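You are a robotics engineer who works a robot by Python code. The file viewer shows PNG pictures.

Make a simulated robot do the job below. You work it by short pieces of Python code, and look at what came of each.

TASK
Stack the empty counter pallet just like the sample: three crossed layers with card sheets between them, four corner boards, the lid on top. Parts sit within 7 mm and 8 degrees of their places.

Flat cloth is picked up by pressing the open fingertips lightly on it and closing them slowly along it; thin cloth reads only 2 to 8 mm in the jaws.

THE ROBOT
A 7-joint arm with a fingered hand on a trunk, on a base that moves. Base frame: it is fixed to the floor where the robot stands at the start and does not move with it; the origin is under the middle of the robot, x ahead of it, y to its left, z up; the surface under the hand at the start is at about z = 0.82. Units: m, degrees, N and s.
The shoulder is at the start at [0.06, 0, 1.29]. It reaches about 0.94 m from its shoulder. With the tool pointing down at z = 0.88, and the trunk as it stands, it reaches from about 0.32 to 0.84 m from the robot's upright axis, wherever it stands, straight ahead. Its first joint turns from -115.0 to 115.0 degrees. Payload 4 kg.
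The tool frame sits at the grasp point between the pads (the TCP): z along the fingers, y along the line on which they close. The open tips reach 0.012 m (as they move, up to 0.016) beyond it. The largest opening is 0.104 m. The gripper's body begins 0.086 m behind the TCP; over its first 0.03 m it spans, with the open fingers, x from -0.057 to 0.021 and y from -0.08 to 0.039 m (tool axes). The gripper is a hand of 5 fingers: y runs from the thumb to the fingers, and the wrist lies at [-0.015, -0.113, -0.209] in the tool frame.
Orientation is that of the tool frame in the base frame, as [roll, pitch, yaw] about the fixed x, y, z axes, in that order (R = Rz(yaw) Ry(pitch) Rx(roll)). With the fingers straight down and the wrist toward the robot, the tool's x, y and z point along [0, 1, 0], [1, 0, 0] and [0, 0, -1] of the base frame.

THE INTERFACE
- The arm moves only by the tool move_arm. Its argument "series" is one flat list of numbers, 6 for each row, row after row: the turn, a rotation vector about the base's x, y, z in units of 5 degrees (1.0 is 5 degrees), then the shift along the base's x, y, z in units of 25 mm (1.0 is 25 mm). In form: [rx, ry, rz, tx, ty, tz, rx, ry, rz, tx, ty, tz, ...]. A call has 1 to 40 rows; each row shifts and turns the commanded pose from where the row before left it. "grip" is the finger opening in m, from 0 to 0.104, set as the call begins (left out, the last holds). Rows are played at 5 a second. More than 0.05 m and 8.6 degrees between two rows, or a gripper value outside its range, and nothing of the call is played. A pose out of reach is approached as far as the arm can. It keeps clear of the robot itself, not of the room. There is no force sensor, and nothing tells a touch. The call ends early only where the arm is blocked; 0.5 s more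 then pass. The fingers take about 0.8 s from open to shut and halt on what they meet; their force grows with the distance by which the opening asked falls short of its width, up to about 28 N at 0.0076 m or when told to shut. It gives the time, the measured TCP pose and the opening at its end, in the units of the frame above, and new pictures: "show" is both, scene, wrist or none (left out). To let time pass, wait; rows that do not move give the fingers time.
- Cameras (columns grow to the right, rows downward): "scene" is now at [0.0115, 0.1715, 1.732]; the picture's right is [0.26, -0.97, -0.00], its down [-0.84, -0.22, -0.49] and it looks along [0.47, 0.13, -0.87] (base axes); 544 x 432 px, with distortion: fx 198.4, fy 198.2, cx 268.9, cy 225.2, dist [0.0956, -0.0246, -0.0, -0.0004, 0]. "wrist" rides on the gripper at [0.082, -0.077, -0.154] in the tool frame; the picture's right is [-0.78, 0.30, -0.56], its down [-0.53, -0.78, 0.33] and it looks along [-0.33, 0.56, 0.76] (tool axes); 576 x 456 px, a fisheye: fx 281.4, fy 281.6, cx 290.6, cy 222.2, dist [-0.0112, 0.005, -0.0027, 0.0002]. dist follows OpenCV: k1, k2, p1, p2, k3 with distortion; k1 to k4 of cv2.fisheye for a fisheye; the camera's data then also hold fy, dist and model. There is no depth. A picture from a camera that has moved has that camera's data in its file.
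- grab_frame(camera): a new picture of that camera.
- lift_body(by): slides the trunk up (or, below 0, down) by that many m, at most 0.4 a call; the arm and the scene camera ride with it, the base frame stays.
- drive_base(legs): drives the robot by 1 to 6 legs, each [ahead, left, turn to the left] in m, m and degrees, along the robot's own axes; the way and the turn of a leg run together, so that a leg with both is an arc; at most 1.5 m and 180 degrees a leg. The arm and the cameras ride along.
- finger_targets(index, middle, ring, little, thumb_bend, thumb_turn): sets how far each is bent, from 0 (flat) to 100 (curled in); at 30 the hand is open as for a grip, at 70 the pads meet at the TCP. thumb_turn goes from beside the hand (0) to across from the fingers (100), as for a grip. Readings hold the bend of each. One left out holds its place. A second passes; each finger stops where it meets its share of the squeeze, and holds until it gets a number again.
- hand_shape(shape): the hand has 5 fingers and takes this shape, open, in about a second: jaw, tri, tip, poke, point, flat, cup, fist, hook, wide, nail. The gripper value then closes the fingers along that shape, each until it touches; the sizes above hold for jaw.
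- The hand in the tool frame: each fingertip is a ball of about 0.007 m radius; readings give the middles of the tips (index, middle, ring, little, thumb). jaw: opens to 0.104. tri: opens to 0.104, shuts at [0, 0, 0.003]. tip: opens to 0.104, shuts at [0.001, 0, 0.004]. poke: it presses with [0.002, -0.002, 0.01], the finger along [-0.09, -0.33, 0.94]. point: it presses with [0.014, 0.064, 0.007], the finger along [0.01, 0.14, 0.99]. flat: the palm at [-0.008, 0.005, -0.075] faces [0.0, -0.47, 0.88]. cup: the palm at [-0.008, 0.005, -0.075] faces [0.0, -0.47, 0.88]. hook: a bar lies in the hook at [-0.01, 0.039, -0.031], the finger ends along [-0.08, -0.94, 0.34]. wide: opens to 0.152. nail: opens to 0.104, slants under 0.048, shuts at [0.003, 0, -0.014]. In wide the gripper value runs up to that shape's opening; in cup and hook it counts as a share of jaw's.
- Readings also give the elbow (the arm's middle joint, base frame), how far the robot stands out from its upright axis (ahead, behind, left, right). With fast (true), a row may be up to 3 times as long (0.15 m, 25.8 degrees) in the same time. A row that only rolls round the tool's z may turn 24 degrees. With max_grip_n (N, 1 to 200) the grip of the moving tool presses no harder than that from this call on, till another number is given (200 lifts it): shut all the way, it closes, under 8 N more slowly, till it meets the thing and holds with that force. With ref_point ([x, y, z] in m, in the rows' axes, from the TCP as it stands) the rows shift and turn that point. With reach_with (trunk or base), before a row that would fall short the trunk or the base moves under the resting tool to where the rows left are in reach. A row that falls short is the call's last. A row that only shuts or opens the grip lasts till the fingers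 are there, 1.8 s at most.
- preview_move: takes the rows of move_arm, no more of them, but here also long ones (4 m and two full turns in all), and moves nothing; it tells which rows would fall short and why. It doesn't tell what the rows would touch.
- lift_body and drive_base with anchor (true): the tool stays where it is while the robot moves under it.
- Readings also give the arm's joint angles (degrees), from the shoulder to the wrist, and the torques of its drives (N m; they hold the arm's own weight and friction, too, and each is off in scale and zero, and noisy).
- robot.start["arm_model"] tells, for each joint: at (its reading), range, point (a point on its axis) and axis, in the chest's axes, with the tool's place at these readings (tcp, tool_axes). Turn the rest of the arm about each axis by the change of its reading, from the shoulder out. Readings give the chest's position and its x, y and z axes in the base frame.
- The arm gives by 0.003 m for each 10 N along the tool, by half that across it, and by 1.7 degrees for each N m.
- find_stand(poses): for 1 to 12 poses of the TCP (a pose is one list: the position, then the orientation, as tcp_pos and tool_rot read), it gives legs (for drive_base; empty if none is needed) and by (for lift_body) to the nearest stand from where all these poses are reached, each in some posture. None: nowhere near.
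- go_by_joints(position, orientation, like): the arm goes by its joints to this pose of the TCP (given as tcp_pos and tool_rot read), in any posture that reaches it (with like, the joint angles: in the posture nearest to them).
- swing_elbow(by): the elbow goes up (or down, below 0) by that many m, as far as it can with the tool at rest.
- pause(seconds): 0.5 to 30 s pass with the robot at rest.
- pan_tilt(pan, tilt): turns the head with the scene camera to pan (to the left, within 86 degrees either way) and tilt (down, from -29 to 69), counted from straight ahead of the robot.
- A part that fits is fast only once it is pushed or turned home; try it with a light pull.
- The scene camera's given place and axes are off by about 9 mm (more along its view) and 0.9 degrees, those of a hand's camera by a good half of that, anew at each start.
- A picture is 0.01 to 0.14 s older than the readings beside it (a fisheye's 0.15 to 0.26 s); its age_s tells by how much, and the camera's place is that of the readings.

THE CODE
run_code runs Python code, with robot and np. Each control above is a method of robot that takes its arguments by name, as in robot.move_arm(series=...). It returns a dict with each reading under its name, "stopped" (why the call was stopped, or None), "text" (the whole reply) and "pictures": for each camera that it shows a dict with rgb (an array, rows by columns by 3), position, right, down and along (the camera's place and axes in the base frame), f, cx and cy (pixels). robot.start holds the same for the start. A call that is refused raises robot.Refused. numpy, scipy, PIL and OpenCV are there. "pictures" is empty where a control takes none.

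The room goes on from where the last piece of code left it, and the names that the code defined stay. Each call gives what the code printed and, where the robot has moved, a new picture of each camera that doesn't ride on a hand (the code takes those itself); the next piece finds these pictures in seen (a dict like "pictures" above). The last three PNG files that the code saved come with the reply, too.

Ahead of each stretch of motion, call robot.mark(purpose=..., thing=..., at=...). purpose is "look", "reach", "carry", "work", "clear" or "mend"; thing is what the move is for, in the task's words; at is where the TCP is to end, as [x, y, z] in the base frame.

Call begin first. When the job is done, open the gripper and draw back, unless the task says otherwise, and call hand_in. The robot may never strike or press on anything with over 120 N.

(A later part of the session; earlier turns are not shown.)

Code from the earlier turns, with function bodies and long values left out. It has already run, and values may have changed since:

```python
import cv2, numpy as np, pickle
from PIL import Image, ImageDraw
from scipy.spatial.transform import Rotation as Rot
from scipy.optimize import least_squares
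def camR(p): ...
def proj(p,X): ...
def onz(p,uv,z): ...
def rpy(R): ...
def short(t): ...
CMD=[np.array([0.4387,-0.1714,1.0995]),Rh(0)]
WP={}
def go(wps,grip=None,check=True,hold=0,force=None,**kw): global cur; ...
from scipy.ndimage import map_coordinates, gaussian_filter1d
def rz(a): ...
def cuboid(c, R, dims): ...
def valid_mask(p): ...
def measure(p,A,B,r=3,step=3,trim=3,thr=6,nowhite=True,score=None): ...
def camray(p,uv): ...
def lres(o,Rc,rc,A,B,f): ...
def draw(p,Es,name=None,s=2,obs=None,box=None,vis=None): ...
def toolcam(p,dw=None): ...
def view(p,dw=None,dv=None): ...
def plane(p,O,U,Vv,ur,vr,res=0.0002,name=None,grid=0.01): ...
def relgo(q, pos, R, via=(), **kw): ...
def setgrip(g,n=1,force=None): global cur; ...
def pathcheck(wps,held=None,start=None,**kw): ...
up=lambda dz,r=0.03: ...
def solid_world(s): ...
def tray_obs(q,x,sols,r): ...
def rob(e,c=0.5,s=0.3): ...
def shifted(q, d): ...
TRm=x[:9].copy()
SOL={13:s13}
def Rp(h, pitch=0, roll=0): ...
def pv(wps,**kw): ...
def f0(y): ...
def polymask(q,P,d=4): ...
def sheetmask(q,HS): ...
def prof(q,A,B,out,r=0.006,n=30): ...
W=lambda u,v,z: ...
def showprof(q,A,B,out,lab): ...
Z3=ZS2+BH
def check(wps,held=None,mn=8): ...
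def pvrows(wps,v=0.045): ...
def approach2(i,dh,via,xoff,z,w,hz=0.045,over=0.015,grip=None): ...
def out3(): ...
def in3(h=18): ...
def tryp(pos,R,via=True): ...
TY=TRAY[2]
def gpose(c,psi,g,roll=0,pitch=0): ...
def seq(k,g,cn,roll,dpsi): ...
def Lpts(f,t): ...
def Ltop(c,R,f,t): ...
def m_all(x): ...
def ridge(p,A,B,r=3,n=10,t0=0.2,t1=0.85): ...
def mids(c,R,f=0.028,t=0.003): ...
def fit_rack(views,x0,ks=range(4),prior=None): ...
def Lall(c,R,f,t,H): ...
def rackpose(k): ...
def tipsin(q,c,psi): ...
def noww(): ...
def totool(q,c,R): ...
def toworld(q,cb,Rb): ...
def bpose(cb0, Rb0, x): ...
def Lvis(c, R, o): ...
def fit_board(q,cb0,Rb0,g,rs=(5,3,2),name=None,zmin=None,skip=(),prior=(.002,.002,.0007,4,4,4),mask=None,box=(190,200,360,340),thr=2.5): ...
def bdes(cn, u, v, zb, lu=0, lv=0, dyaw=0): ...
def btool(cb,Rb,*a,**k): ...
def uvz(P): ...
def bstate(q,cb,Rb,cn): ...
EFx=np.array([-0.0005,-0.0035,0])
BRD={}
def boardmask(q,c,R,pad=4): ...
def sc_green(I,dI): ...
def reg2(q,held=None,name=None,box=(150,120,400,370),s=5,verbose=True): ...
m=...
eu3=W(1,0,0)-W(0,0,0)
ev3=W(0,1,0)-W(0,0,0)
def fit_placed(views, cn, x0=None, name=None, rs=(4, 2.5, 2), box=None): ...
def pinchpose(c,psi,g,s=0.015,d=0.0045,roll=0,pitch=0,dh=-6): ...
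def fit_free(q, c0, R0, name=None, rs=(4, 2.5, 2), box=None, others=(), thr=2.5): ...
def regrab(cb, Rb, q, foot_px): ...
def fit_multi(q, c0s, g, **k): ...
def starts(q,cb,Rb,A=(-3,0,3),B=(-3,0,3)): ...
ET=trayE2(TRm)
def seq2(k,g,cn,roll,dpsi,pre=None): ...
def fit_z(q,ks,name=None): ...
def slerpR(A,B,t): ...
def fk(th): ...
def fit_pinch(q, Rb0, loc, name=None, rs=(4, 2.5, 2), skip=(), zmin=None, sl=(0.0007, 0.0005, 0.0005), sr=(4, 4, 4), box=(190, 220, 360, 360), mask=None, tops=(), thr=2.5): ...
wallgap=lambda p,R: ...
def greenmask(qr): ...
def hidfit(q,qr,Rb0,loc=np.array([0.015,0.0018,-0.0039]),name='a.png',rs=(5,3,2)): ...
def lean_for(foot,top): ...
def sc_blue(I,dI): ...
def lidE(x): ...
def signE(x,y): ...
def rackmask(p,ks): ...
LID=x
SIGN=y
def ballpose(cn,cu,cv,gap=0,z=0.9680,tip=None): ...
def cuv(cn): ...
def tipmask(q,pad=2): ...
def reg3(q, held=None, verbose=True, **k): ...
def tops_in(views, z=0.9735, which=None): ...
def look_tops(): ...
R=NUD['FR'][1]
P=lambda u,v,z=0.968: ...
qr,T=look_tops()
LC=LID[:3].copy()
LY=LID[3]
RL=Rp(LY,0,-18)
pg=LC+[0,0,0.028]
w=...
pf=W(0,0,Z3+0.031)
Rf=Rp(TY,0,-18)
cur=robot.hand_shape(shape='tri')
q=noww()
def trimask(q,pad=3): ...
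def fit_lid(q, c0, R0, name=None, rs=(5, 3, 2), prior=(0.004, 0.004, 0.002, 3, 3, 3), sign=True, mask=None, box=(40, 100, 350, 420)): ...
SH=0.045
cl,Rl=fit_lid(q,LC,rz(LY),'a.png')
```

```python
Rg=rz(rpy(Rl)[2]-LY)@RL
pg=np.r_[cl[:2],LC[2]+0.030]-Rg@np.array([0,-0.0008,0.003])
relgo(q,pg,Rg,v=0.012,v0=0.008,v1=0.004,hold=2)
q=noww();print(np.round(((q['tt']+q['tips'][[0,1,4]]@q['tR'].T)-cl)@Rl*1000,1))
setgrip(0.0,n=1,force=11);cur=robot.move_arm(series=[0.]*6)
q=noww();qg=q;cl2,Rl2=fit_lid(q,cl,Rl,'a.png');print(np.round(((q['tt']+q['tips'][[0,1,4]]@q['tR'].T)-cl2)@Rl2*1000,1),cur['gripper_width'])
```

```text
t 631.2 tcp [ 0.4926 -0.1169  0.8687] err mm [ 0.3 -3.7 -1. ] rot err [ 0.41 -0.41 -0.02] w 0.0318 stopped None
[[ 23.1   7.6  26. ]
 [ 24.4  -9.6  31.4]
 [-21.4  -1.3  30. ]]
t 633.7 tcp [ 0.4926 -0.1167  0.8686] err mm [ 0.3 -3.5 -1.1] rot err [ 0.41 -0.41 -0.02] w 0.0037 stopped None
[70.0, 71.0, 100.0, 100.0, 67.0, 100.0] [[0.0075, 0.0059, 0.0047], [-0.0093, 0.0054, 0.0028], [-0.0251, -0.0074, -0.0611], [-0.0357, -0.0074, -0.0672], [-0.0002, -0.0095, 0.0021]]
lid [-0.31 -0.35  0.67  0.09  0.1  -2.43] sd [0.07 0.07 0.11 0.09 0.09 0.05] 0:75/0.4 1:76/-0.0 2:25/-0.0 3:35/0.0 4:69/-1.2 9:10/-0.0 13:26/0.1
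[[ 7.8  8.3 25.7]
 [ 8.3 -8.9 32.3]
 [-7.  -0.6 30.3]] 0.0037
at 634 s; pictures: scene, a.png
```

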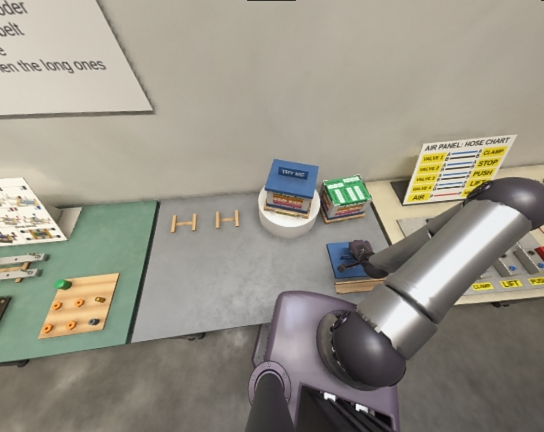

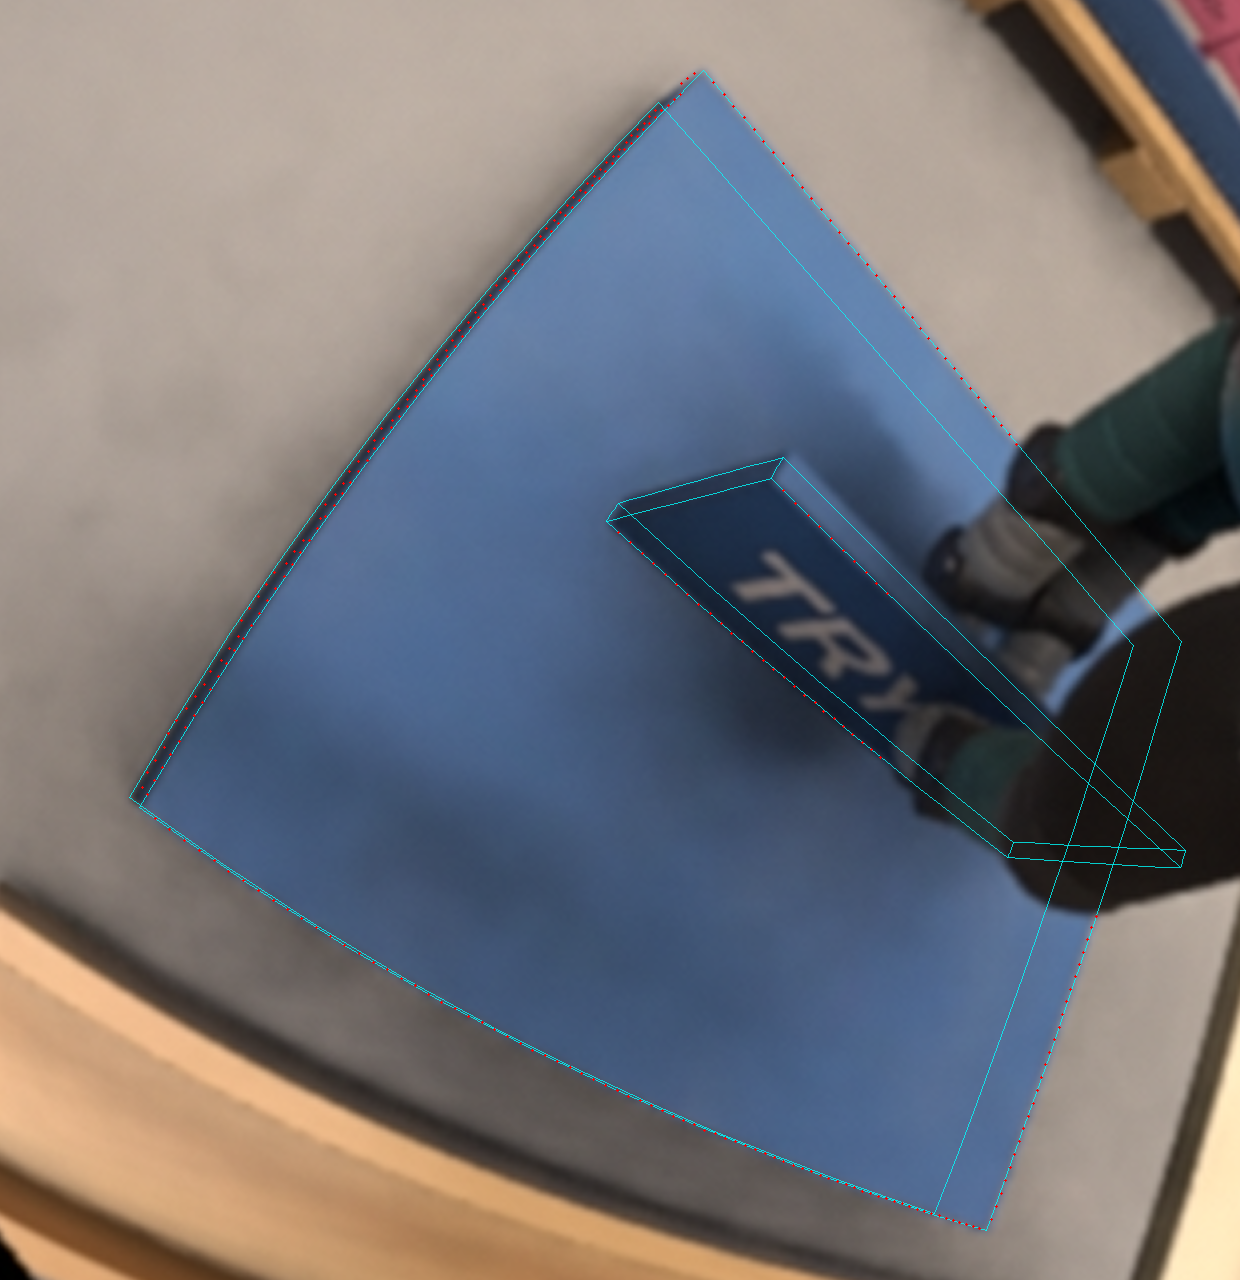

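```python
robot.mark(purpose='carry',thing='lid',at=[float(a) for a in W(0,0,Z3+0.035)])
cbL,RbL=totool(qg,cl2,Rl2)
def ltool(u,v,z,dyaw=0,ru=0,rv=0):
    # lid top centre at u,v,z; ru>0: left side lower; rv>0: back side lower
    R=rz(TY+dyaw)@Rot.from_euler('xy',[-ru,rv],degrees=True).as_matrix();Rt=R@RbL.T;return W(u,v,z)-Rt@cbL,Rt
p1,R1=ltool(0,-0.17,1.022)
go([up(0.11,0.05),(p1-EFx,R1)],v=0.025,v0=0.005,v1=0.006,acc=0.006,hold=3)
q=noww();print(q['tips'][[0,1,4]]);c_,R_=toworld(q,cbL,RbL);draw(q,cuboid(c_,R_,(LID[4],LID[5],0.016)),'b.png',2);
```

```text
t 637.6 tcp [ 0.6271 -0.1023  1.0538] err mm [ 0.9 -1.7 -0.4] rot err [ 0.08 -0.61 -0.09] w 0.0042 stopped None
[[ 0.0092  0.0058  0.0024]
 [-0.0093  0.0054  0.0028]
 [-0.0002 -0.0095  0.0021]]
at 638 s; pictures: scene, b.png
```

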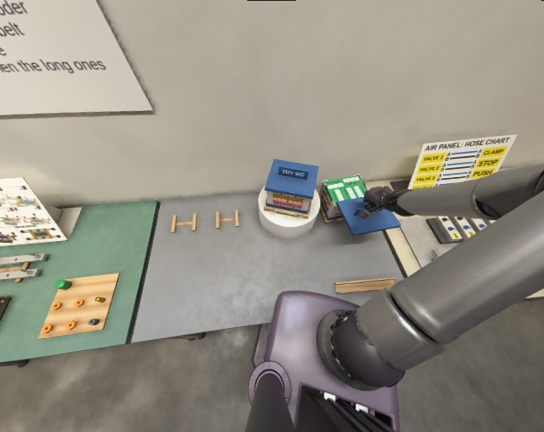

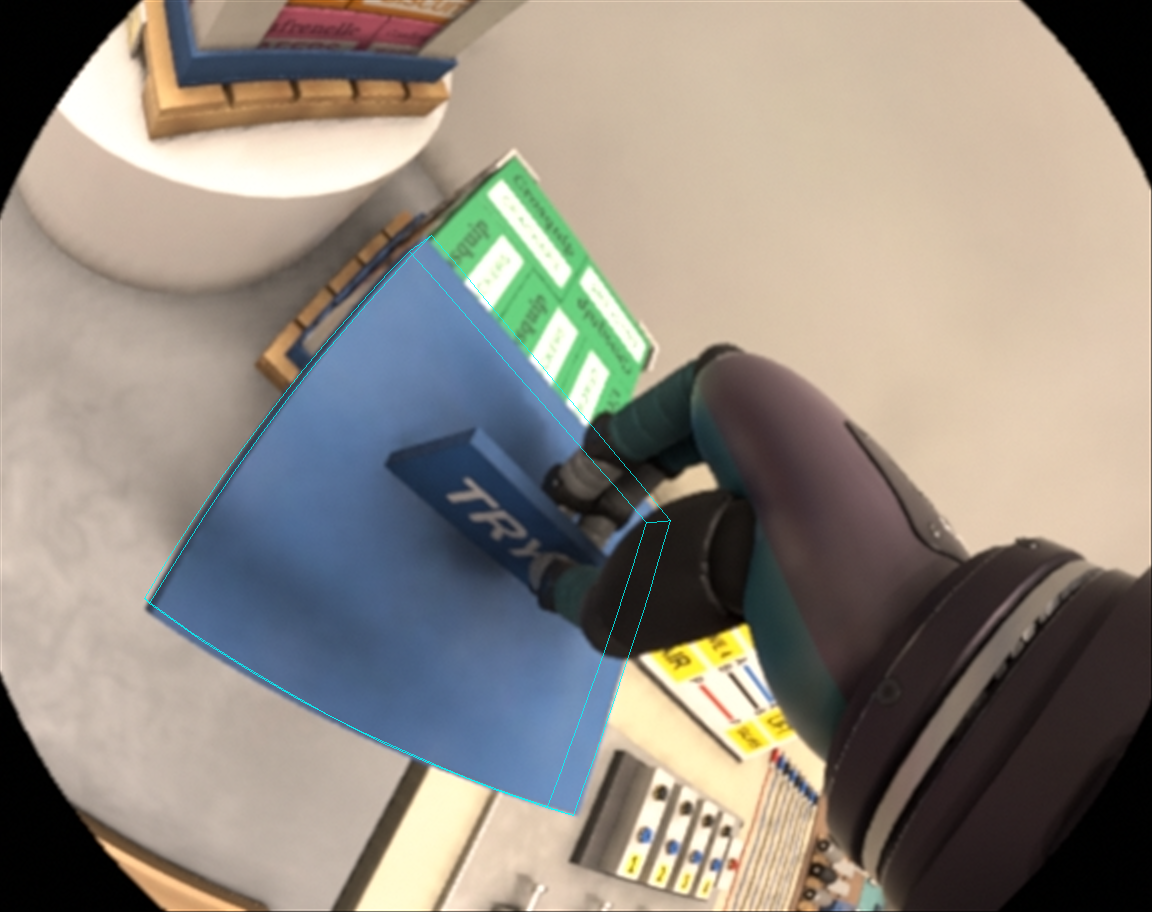

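```python
def held_lid(q,cbL,RbL,name=None,**k):
    t=toolcam(q);t['tt']=np.zeros(3);t['tR']=np.eye(3);c,R=fit_lid(t,cbL,RbL,name,**k);return c,R
def lidmask(q,c,R,pad=4):
    m=np.zeros(q['rgb'].shape[:2],np.uint8);E=cuboid(c,R,(LID[4],LID[5],0.016))
    for sl in (slice(0,4),slice(4,8)):
        P=np.concatenate([e[0]+(e[1]-e[0])*np.linspace(0,1,15)[:,None] for e in E[sl]]);cv2.fillPoly(m,[np.round(proj(q,P)).astype(np.int32)],1)
    return 1-cv2.dilate(m,np.ones((2*pad+1,2*pad+1)))
def lstate(qr):
    c,R=toworld(qr,cbL,RbL);r=Rot.from_matrix(rz(TY).T@R).as_rotvec(degrees=True)
    cs=np.array([c+R@[a*(LID[4]/2-0.003),b*(LID[5]/2-0.003),-0.016] for a,b in ((-1,1),(-1,-1),(1,-1),(1,1))])
    print('lid top',np.round(uvz(c)*1000,1),'left-down %.2f back-down %.2f yaw %.2f'%(-r[0],r[1],r[2]),'\n inner skirt corners FL,FR,BR,BL',np.round(uvz(cs)*1000,1).tolist());return c,R
cbL,RbL=held_lid(q,cbL,RbL,'a.png',rs=(7,4,2.5,2))
_tm=tipmask
def regL(q,name=None,box=(100,50,380,330),s=5):
    global tipmask
    lm=lidmask(q,*toworld(q,cbL,RbL));tipmask=lambda p,pad=2:_tm(p,pad)*lm
    try: p=reg3(q);reg2(p,name=name,box=box,s=s)
    finally: tipmask=_tm
    return p
qr=regL(q,'b.png');lstate(qr);
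```

```text
lid [ 0.3  -0.7  -0.14  0.92  1.84  0.85] sd [0.05 0.06 0.12 0.08 0.1  0.05] 0:75/0.3 1:76/0.0 2:25/0.1 3:36/0.1 4:69/-0.3 9:9/0.1 13:26/0.3
reg shift u,v,z [-0.6 -1.9  1.2]
reg [-0.01  0.01  0.   -0.03] b8:3/-0.3 b8:7/-0.5 b8:7/-0.2 b11:3/-0.4 b11:7/-0.5 b2:3/0.2 b12:14/0.6 b12:13/-0.0 b6:8/-0.3 b6:6/-0.2 g12:12/-0.8 g6:9/0.1
lid top [   0.3 -170.6 1022.2] left-down -0.72 back-down 1.29 yaw 0.67 
 inner skirt corners FL,FR,BR,BL [[94.7, -252.2, 1009.2], [-95.7, -250.0, 1006.8], [-93.8, -89.7, 1003.2], [96.6, -91.9, 1005.6]]
at 638 s; pictures: a.png, b.png
```

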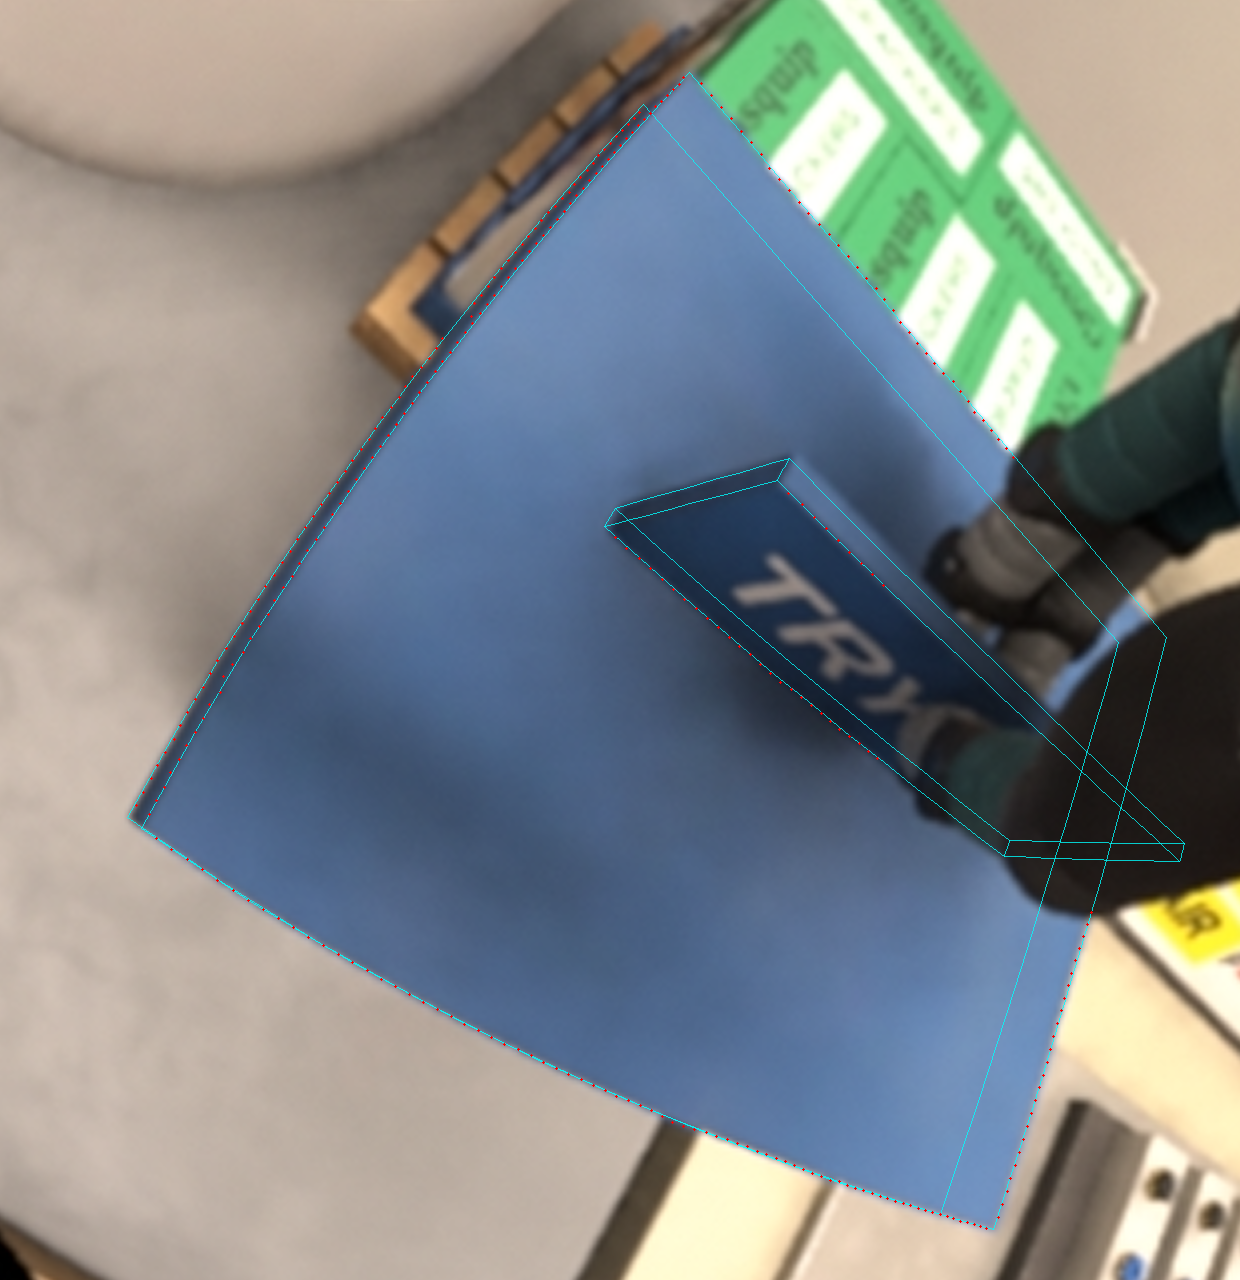

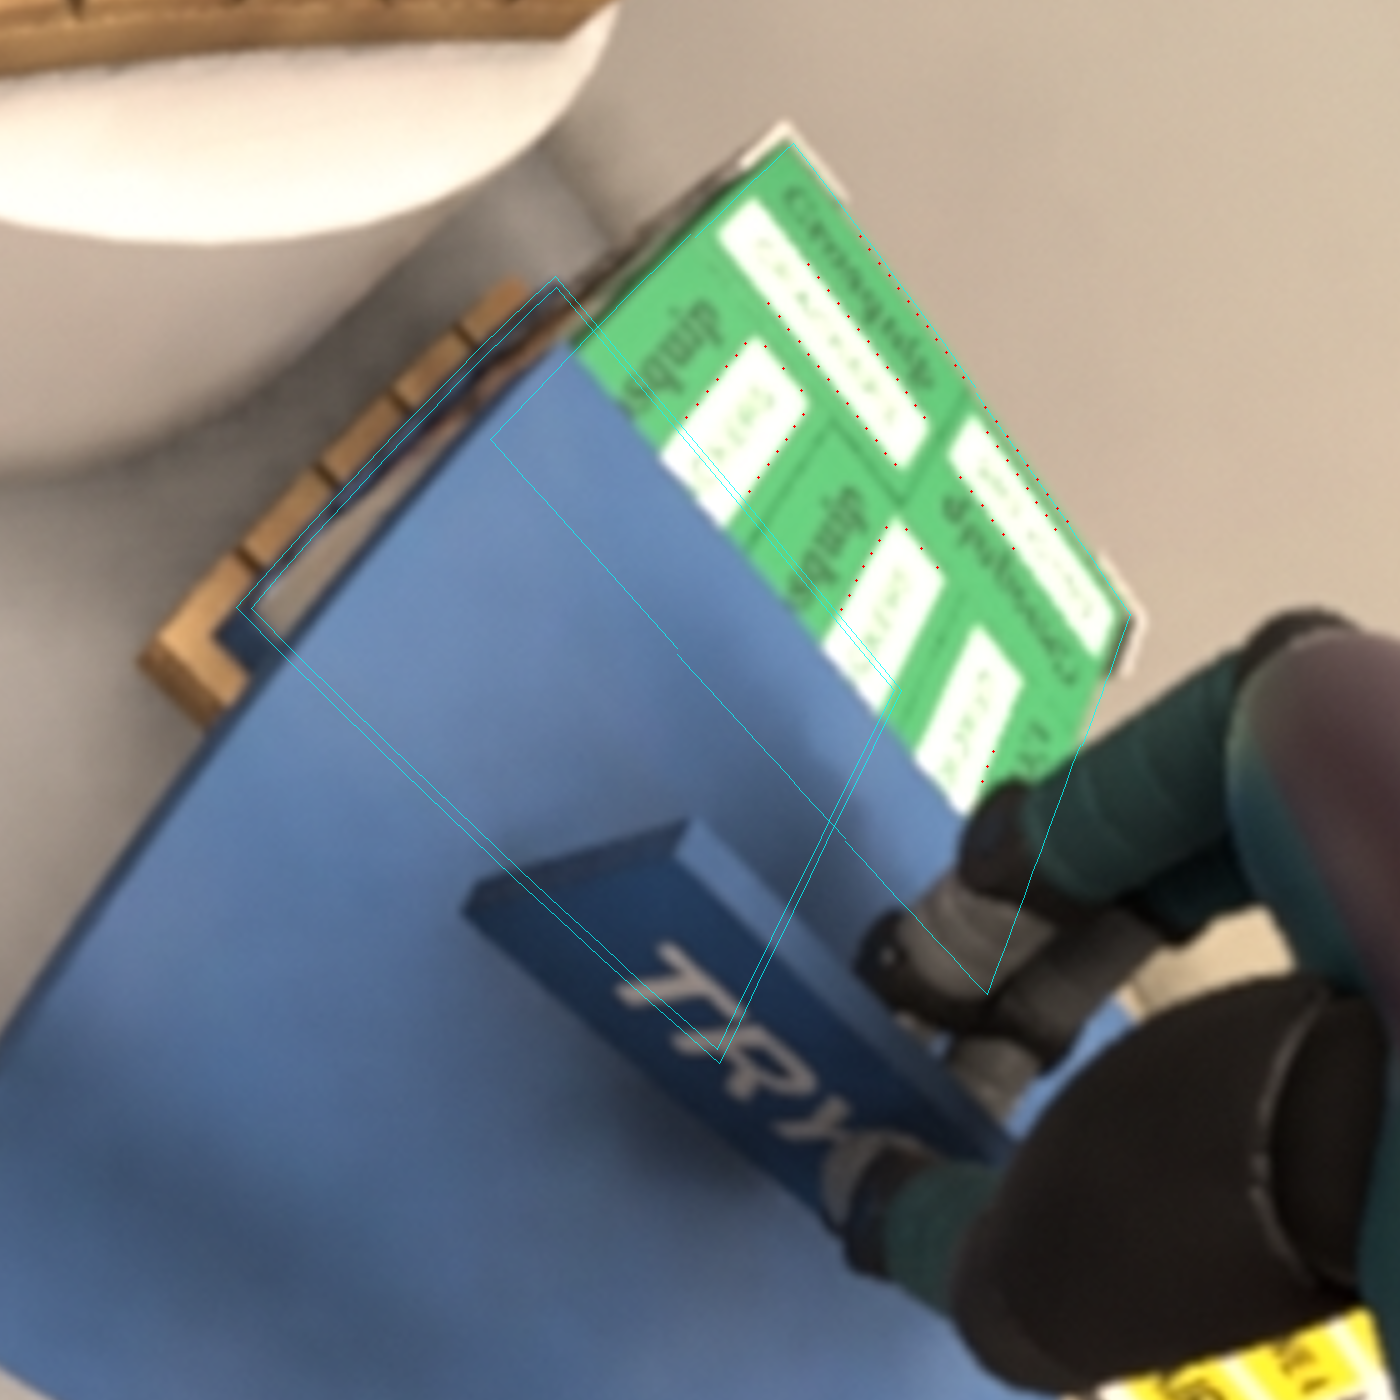

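```python
UC,VC=0.0001,-0.0006
pa,Ra=ltool(UC,VC-0.01,1.012);p1,R1=ltool(UC,VC,0.9965)
relgo(qr,p1,R1,via=[(pa,Ra,0.012)],v=0.025,v0=0.006,v1=0.003,acc=0.005,hold=3)
q=noww();cbL,RbL=held_lid(q,cbL,RbL,rs=(3,2));lstate(q);draw(q,ET[:8],'a.png',4,None,(20,60,300,370));
```

```text
t 641.4 tcp [ 0.7779 -0.027   1.0298] err mm [ 0.1 -1.7  1.3] rot err [ 0.3  -0.47 -0.11] w 0.0042 stopped None
lid [-0.05 -0.08 -0.18 -0.21  0.22  0.1 ] sd [0.05 0.06 0.12 0.09 0.1  0.05] 0:75/0.2 1:76/-0.1 2:25/0.2 3:36/0.0 4:71/-0.2 9:9/0.1 13:26/0.4
lid top [  0.6  -0.  996.8] left-down -0.02 back-down 0.30 yaw 0.15 
 inner skirt corners FL,FR,BR,BL [[95.6, -80.5, 981.3], [-94.9, -80.0, 981.2], [-94.5, 80.3, 980.3], [96.0, 79.8, 980.4]]
at 641 s; pictures: scene, a.png
```

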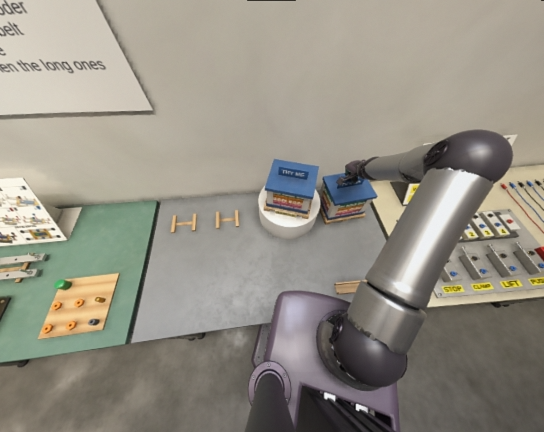

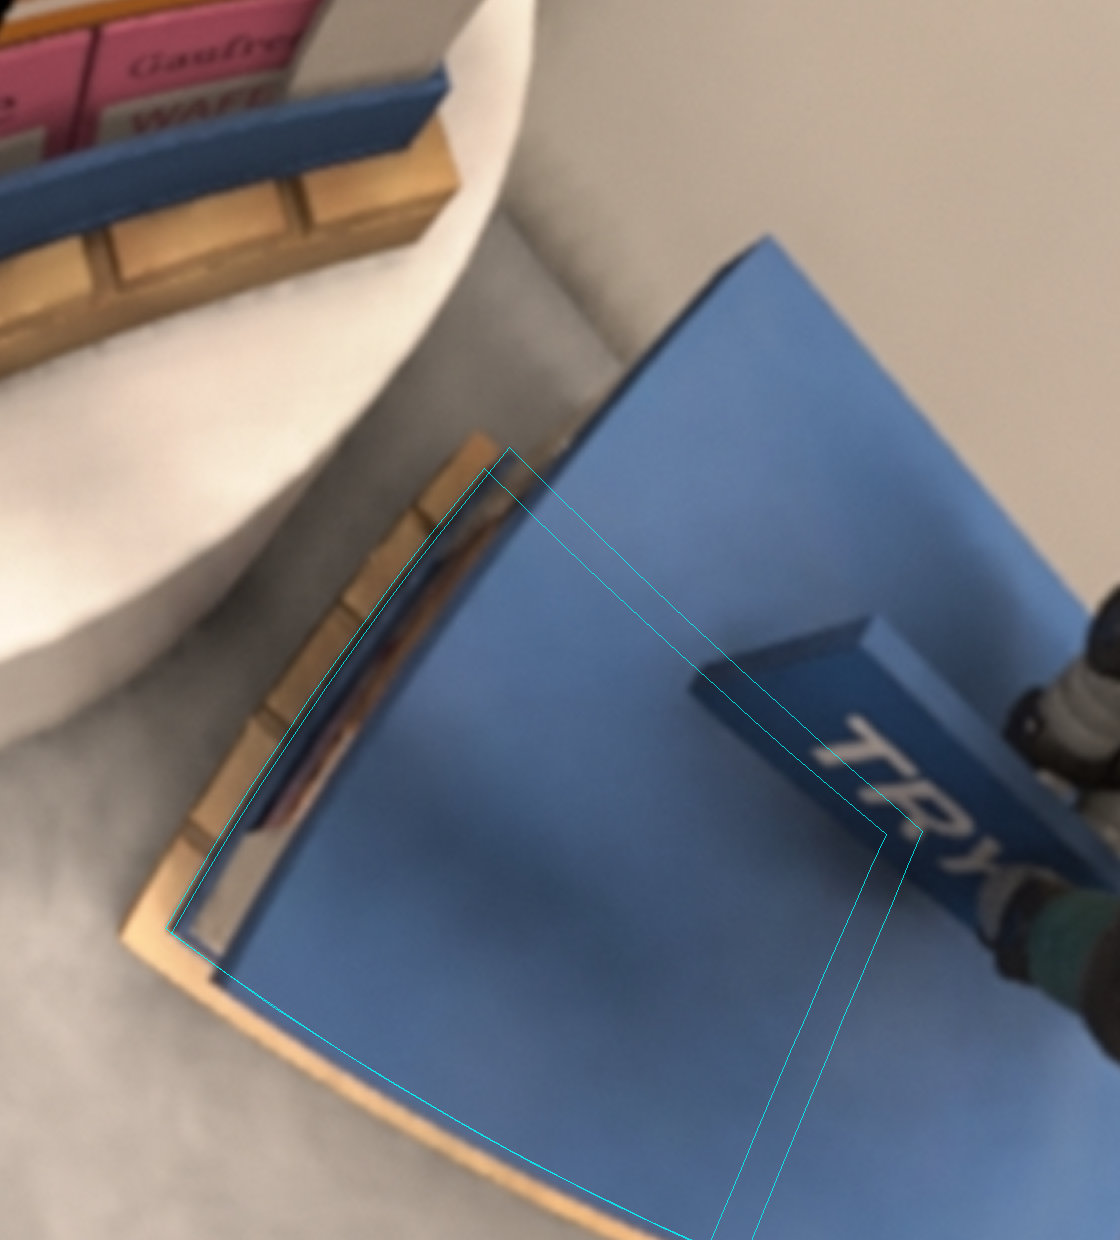

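```python
refs=[]
for k in list(WP):
    if not k.startswith('w') or not k[1:].isdigit() or int(k[1:])<181: continue
    p=view(WP[k]);U=uvz(p['position'])
    if U[0]>0.11 and U[1]<-0.1 and abs(U[0]-0.17)<0.04 and p['tips'][1][2]<-0.03 and abs(p['tips'][0][1])<0.02 and U[2]<1.22 and U[1]>-0.22: p['open']=False;p.pop('mask',None);refs.append(p)
print(len(refs))
ZD=0.8483
def deckE(x): return cuboid(W(x[0],x[1],ZD),rz(TY+x[2]),(x[3],x[4],0.005))[:4]
RR=[]
for p in refs[:6]:
    p=dict(p);sols=[solid_world(s_) for s_ in SOL.values()];p['mask']=tipmask(p)*boardmask(p,*bdes('FL',0.1,0.085,0.87));d=np.zeros(4)
    for r in (3,2):
        obs=tray_obs(shifted(p,d),TRm,sols,r)
        d=least_squares(lambda d:(lambda s:np.concatenate([rob(lres(s['position'],camR(s),rc,ET[k][0],ET[k][1],s['f']),s=0.3) for _,k,rc,uv in obs]+[d/[.002,.002,.0006,.15]]))(shifted(p,d)),d,x_scale=[.001,.001,.001,.1]).x
    RR.append(shifted(p,d));print(np.round(d*[1e3,1e3,1e3,1],1),end=' ')
plane(RR[0],W(0,0,ZD),-eu3,ev3,(-0.12,0.0),(-0.105,0.105),res=0.0002,name='a.png')
A=plane(RR[0],W(0,0,ZD),-eu3,ev3,(-0.12,-0.04),(-0.105,0.105),res=0.0002,grid=0.005);B=plane(q,W(0,0,ZD),-eu3,ev3,(-0.12,-0.04),(-0.105,0.105),res=0.0002,grid=0.005)
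Image.fromarray(np.hstack([A,B])).save('a.png');print(uvz(q['position']))
```

```text
7
[0.3 1.3 0.  0. ] [0.1 0.9 0.  0. ] [-0.2  0.5  0.   0. ] [-0.2  1.1  0.   0. ] [0.1 0.7 0.  0.1] [-0.7  0.8  0.   0. ] [ 0.1242 -0.0819  1.1562]
at 641 s; pictures: a.png
```

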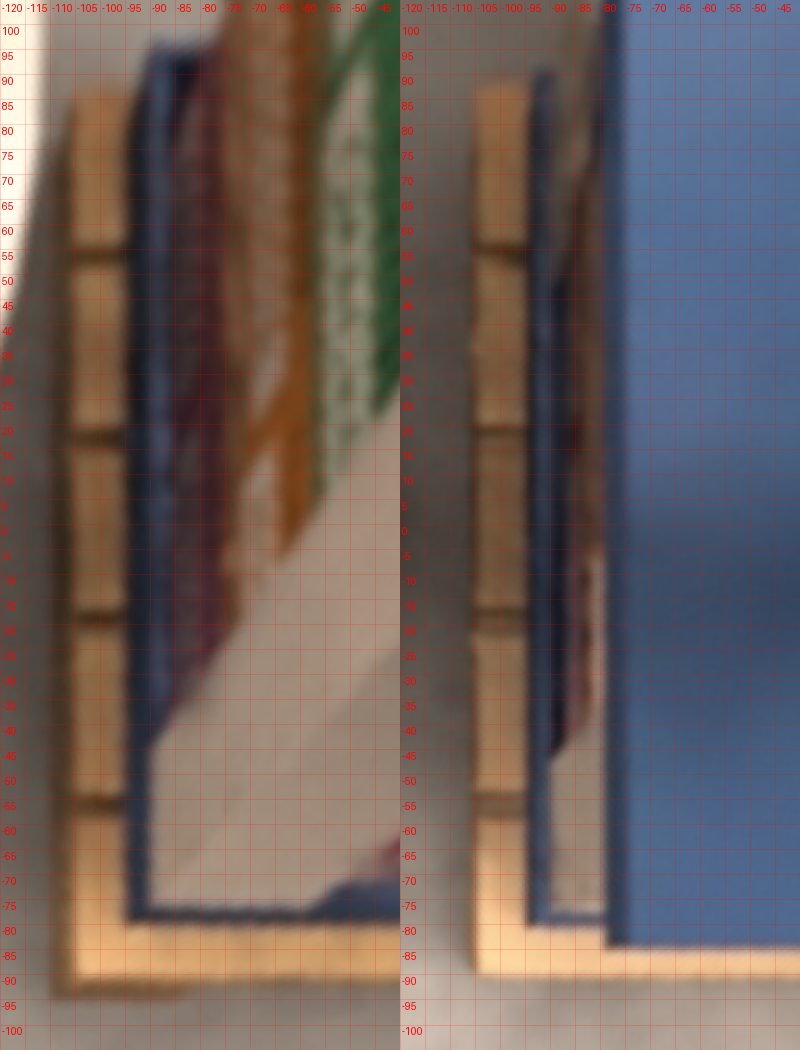

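```python
def sc_wood(I,dI): return np.abs(gaussian_filter1d(I[...,0],2,axis=1,order=1)*4)
def edge_pos(p,A,B,axis,mask=None):
    p=dict(p)
    if mask is not None: p['mask']=mask
    uv=measure(p,A,B,r=3,nowhite=False,score=sc_wood,thr=5,step=2);X=uvz(np.array([onz(p,u,ZD) for u in uv]));return X
def tray_marks(p,mask=None):
    L=edge_pos(p,W(0.0952,-0.075,ZD),W(0.0952,0.075,ZD),0,mask);F=edge_pos(p,W(0.094,-0.0804,ZD),W(0.082,-0.0804,ZD),1,mask);PF=edge_pos(p,W(0.10,-0.0906,ZD),W(-0.02,-0.0906,ZD),1,mask)
    a=np.polyfit(L[:,1],L[:,0],1);b=np.polyfit(PF[:,0],PF[:,1],1)
    return np.round([a[1]*1e3,np.degrees(a[0]),np.median(F[:,1])*1e3,np.polyval(b,0.06)*1e3,np.degrees(b[0])],2),(len(L),len(F),len(PF))
for p in RR[:3]: print('ref',tray_marks(p))
m=valid_mask(q);print('now',tray_marks(q,m))
for cn in ('FL','FR','BR','BL'): print(cn,np.round(uvz(BRD[cn][0])[:2]*1000,1))
```

```text
Traceback (most recent call last):
  File "code280", line 10, in <module>
    for p in RR[:3]: print('ref',tray_marks(p))
                                 ~~~~~~~~~~^^^
  File "code280", line 7, in tray_marks
    L=edge_pos(p,W(0.0952,-0.075,ZD),W(0.0952,0.075,ZD),0,mask);F=edge_pos(p,W(0.094,-0.0804,ZD),W(0.082,-0.0804,ZD),1,mask);PF=edge_pos(p,W(0.10,-0.0906,ZD),W(-0.02,-0.0906,ZD),1,mask)
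                                                                  ~~~~~~~~^^^^^^^^^^^^^^^^^^^^^^^^^^^^^^^^^^^^^^^^^^^^^^^^^^
  File "code280", line 5, in edge_pos
    uv=measure(p,A,B,r=3,nowhite=False,score=sc_wood,thr=5,step=2);X=uvz(np.array([onz(p,u,ZD) for u in uv]));return X
                                                                     ~~~^^^^^^^^^^^^^^^^^^^^^^^^^^^^^^^^^^^^^
  File "code200", line 10, in uvz
    def uvz(P): return (np.array(P)-np.r_[TRAY[:2],0])@Rt_[:,[1,0,2]]
                        ~~~~~~~~~~~^~~~~~~~~~~~~~~~~~
ValueError: operands could not be broadcast together with shapes (0,) (3,)
at 641 s; pictures: none, as the robot has not moved
```

```python
for p in RR[:3]: print('ref',tray_marks(p,tipmask(p)))
m=valid_mask(q);print('now',tray_marks(q,m))
for cn in ('FL','FR','BR','BL'): print(cn,np.round(uvz(BRD[cn][0])[:2]*1000,1))
```

```text
ref (array([ 95.18,  -0.08, -79.87, -90.55,   0.21]), (49, 2, 43))
ref (array([ 95.16,  -0.01, -80.18, -90.67,   0.22]), (51, 2, 44))
ref (array([ 95.3 ,  -0.04, -80.09, -90.65,   0.25]), (51, 2, 44))
now (array([ 94.98,   0.04, -80.45, -90.18,  -0.03]), (62, 2, 51))
FL [ 93.1 -76.5]
FR [-92.9 -78.4]
BR [-93.9  76.5]
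BL [93.9 77.2]
at 641 s; pictures: none, as the robot has not moved
```

```python
import inspect
print(UC,VC, CMD)
q=noww(); cbL,RbL=held_lid(q,cbL,RbL,rs=(3,2)); print(lstate(q))
```

```text
0.0001 -0.0006 [array([ 0.7778, -0.0253,  1.0285]), array([[-0.4424,  0.8816,  0.1648],
       [ 0.8392,  0.4717, -0.2707],
       [-0.3164,  0.0185, -0.9484]])]
lid [-0.   -0.02 -0.02  0.01  0.01 -0.  ] sd [0.05 0.06 0.12 0.09 0.1  0.05] 0:75/0.1 1:76/-0.1 2:25/0.2 3:36/0.0 4:71/-0.1 9:9/0.2 13:26/0.5
lid top [  0.6  -0.  996.8] left-down -0.03 back-down 0.31 yaw 0.15 
 inner skirt corners FL,FR,BR,BL [[95.6, -80.5, 981.3], [-94.9, -80.0, 981.2], [-94.4, 80.3, 980.3], [96.0, 79.8, 980.4]]
(array([ 0.7758, -0.0298,  0.9968]), array([[ 0.8951, -0.4459,  0.0052],
       [ 0.4459,  0.8951,  0.0019],
       [-0.0055,  0.0006,  1.    ]]))
at 641 s; pictures: none, as the robot has not moved
```

```python
robot.mark(purpose='carry',thing='lid',at=list(map(float,ltool(UC,VC,0.978)[0])))
qs=shifted(q,np.array([0.00025,0,0,0]))
relgo(qs,*ltool(UC,VC,0.9925),v=0.003,hold=3)
q=noww(); cbL,RbL=held_lid(q,cbL,RbL,rs=(3,2)); qs=shifted(q,np.array([0.00025,0,0,0])); lstate(qs)
print(tray_marks(q,valid_mask(q)))
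from PIL import Image
Image.fromarray(q['rgb']).resize((1152,912),Image.LANCZOS).save('w.png')
```

```text
t 642.4 tcp [ 0.7767 -0.0289  1.0252] err mm [-0.7 -2.6  1. ] rot err [ 0.18 -0.17  0.04] w 0.0042 stopped None
lid [0.03 0.02 0.04 0.13 0.06 0.02] sd [0.05 0.06 0.12 0.09 0.1  0.05] 0:75/0.2 1:76/-0.1 2:25/-0.1 3:36/0.1 4:71/-0.2 9:9/0.2 13:26/0.4
lid top [  0.3  -0.9 992.5] left-down -0.25 back-down 0.31 yaw 0.16 
 inner skirt corners FL,FR,BR,BL [[95.4, -81.4, 977.4], [-95.1, -80.9, 976.5], [-94.7, 79.5, 975.7], [95.8, 78.9, 976.5]]
(array([ 95.29,   0.01, -80.14, -89.81,   0.12]), (63, 2, 51))
at 642 s; pictures: scene, w.png
```

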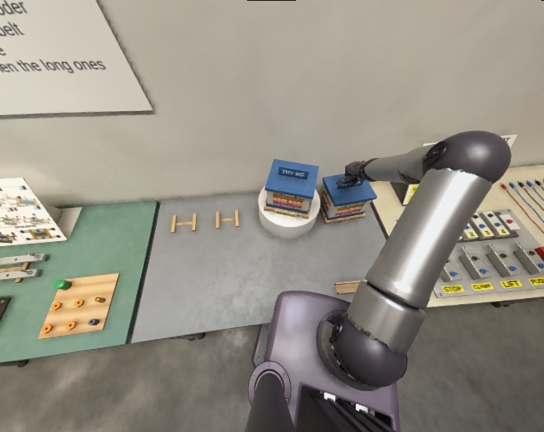

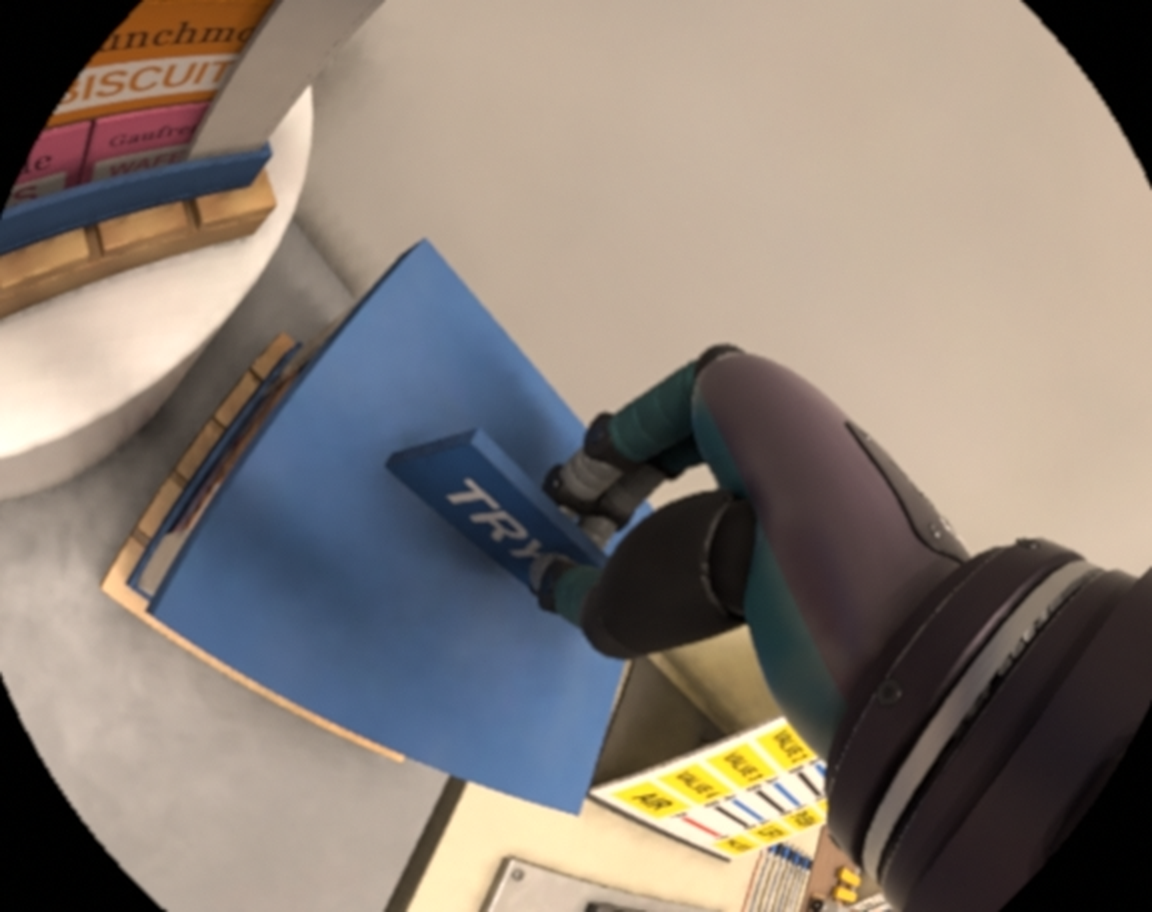

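```python
relgo(qs,*ltool(UC,VC,0.9845),v=0.004,hold=2)
q=noww(); cbL,RbL=held_lid(q,cbL,RbL,rs=(3,2)); qs=shifted(q,np.array([0.00025,0,0,0])); lstate(qs)
Image.fromarray(q['rgb']).resize((1152,912),Image.LANCZOS).save('w.png')
```

```text
t 643.5 tcp [ 0.777  -0.0291  1.0169] err mm [-0.5 -2.9  0.7] rot err [ 0.36 -0.17  0.12] w 0.0042 stopped None
lid [ 0.02 -0.02  0.16  0.05 -0.11 -0.01] sd [0.05 0.06 0.12 0.08 0.09 0.05] 0:75/0.2 1:76/-0.0 2:25/-0.0 3:36/0.0 4:71/-0.2 9:9/0.0 13:26/0.3
lid top [ -0.4  -0.3 984.5] left-down -0.15 back-down -0.20 yaw 0.14 
 inner skirt corners FL,FR,BR,BL [[94.6, -80.6, 968.5], [-95.8, -80.2, 968.0], [-95.4, 80.2, 968.6], [95.0, 79.7, 969.0]]
at 644 s; pictures: scene, w.png
```

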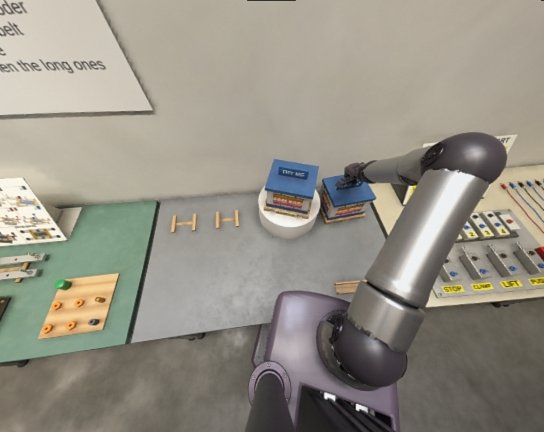

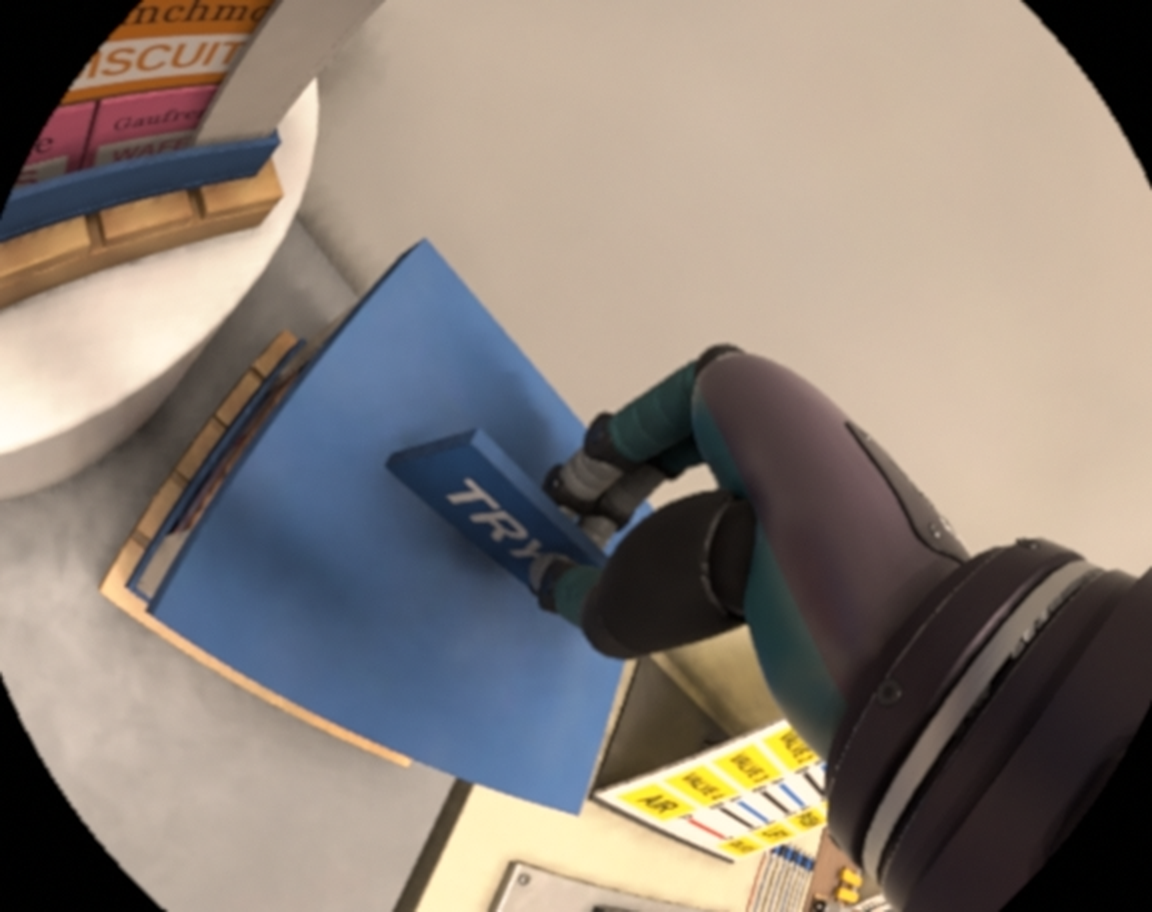

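```python
relgo(qs,*ltool(UC,VC,0.9765),v=0.004,hold=2)
q=noww(); cbL,RbL=held_lid(q,cbL,RbL,rs=(3,2)); qs=shifted(q,np.array([0.00025,0,0,0])); lstate(qs)
Image.fromarray(q['rgb']).resize((1152,912),Image.LANCZOS).save('w.png')
```

```text
t 644.6 tcp [ 0.777  -0.0286  1.0092] err mm [-0.1 -2.8  1. ] rot err [ 0.18 -0.38 -0.06] w 0.0043 stopped None
lid [-0.03  0.04 -0.32  0.23 -0.22  0.07] sd [0.05 0.06 0.12 0.08 0.09 0.05] 0:76/0.3 1:76/-0.0 2:25/-0.0 3:36/-0.0 4:71/-0.4 9:9/0.0 13:26/0.3
lid top [  0.   -0.5 976.3] left-down 0.02 back-down -0.27 yaw -0.17 
 inner skirt corners FL,FR,BR,BL [[95.5, -80.3, 959.9], [-95.0, -80.9, 960.0], [-95.4, 79.4, 960.7], [95.0, 80.0, 960.7]]
at 645 s; pictures: scene, w.png
```

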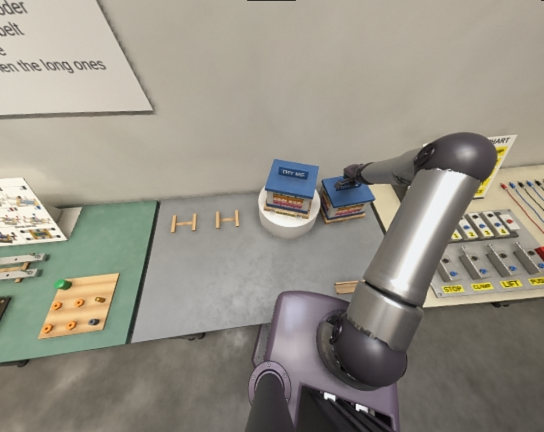

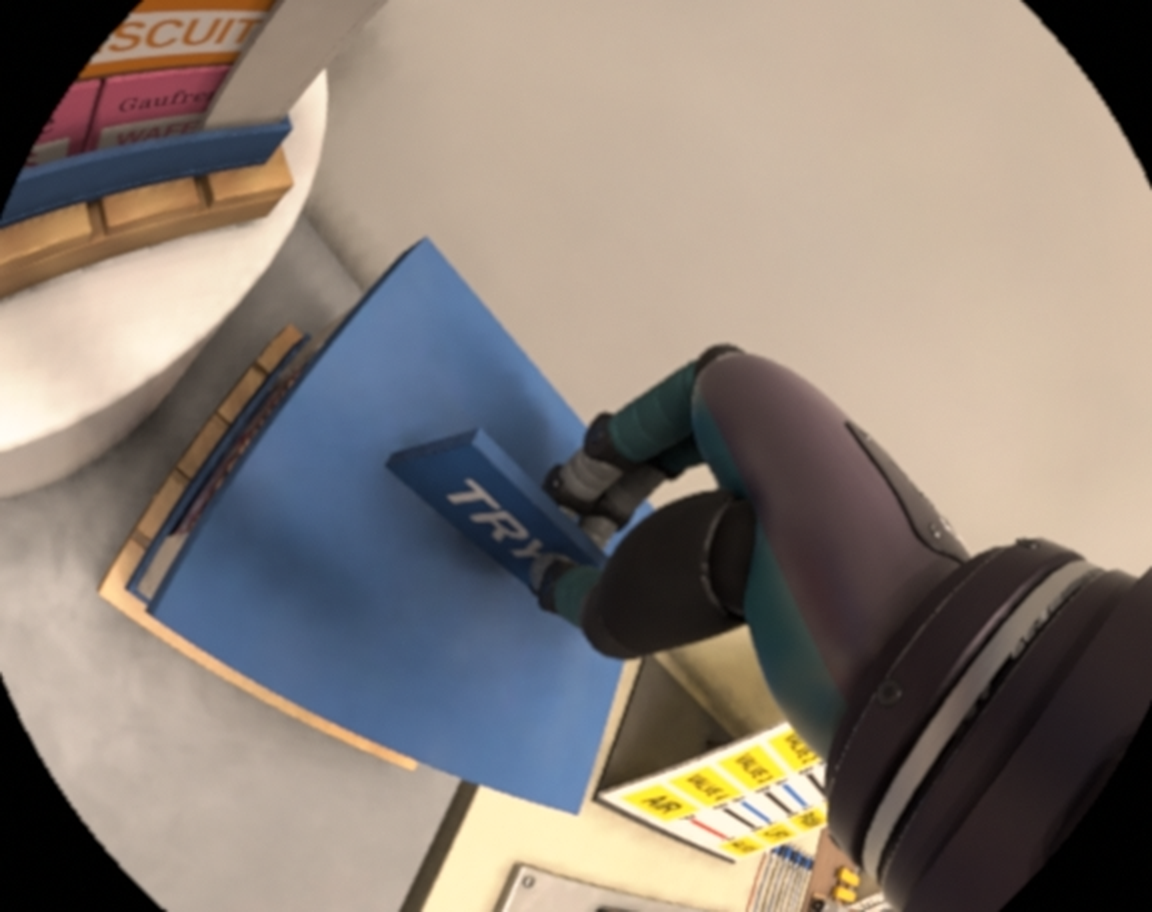

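```python
robot.mark(purpose='work',thing='lid',at=list(map(float,np.array(cur['tcp_pos'])-[0,0,0.001])))
go([(CMD[0]-[0,0,0.0025],CMD[1])],v=0.004,hold=2)
q=noww(); cbL,RbL=held_lid(q,cbL,RbL,rs=(3,2)); qs=shifted(q,np.array([0.00025,0,0,0])); lstate(qs)
Image.fromarray(q['rgb']).resize((1152,912),Image.LANCZOS).save('w.png')
```

```text
t 645.3 tcp [ 0.7775 -0.0285  1.0088] err mm [ 0.4 -2.7  3.1] rot err [ 0.05 -0.34 -0.2 ] w 0.0046 stopped None
lid [-0.21 -0.14 -0.3   0.    0.08  0.38] sd [0.05 0.06 0.11 0.08 0.09 0.05] 0:76/0.3 1:76/-0.0 2:25/-0.0 3:36/0.0 4:71/-0.3 9:9/0.0 13:26/0.3
lid top [ -0.1  -0.1 976.6] left-down 0.10 back-down -0.17 yaw 0.05 
 inner skirt corners FL,FR,BR,BL [[95.1, -80.3, 960.2], [-95.4, -80.1, 960.6], [-95.3, 80.2, 961.1], [95.2, 80.0, 960.7]]
at 645 s; pictures: scene, w.png
```

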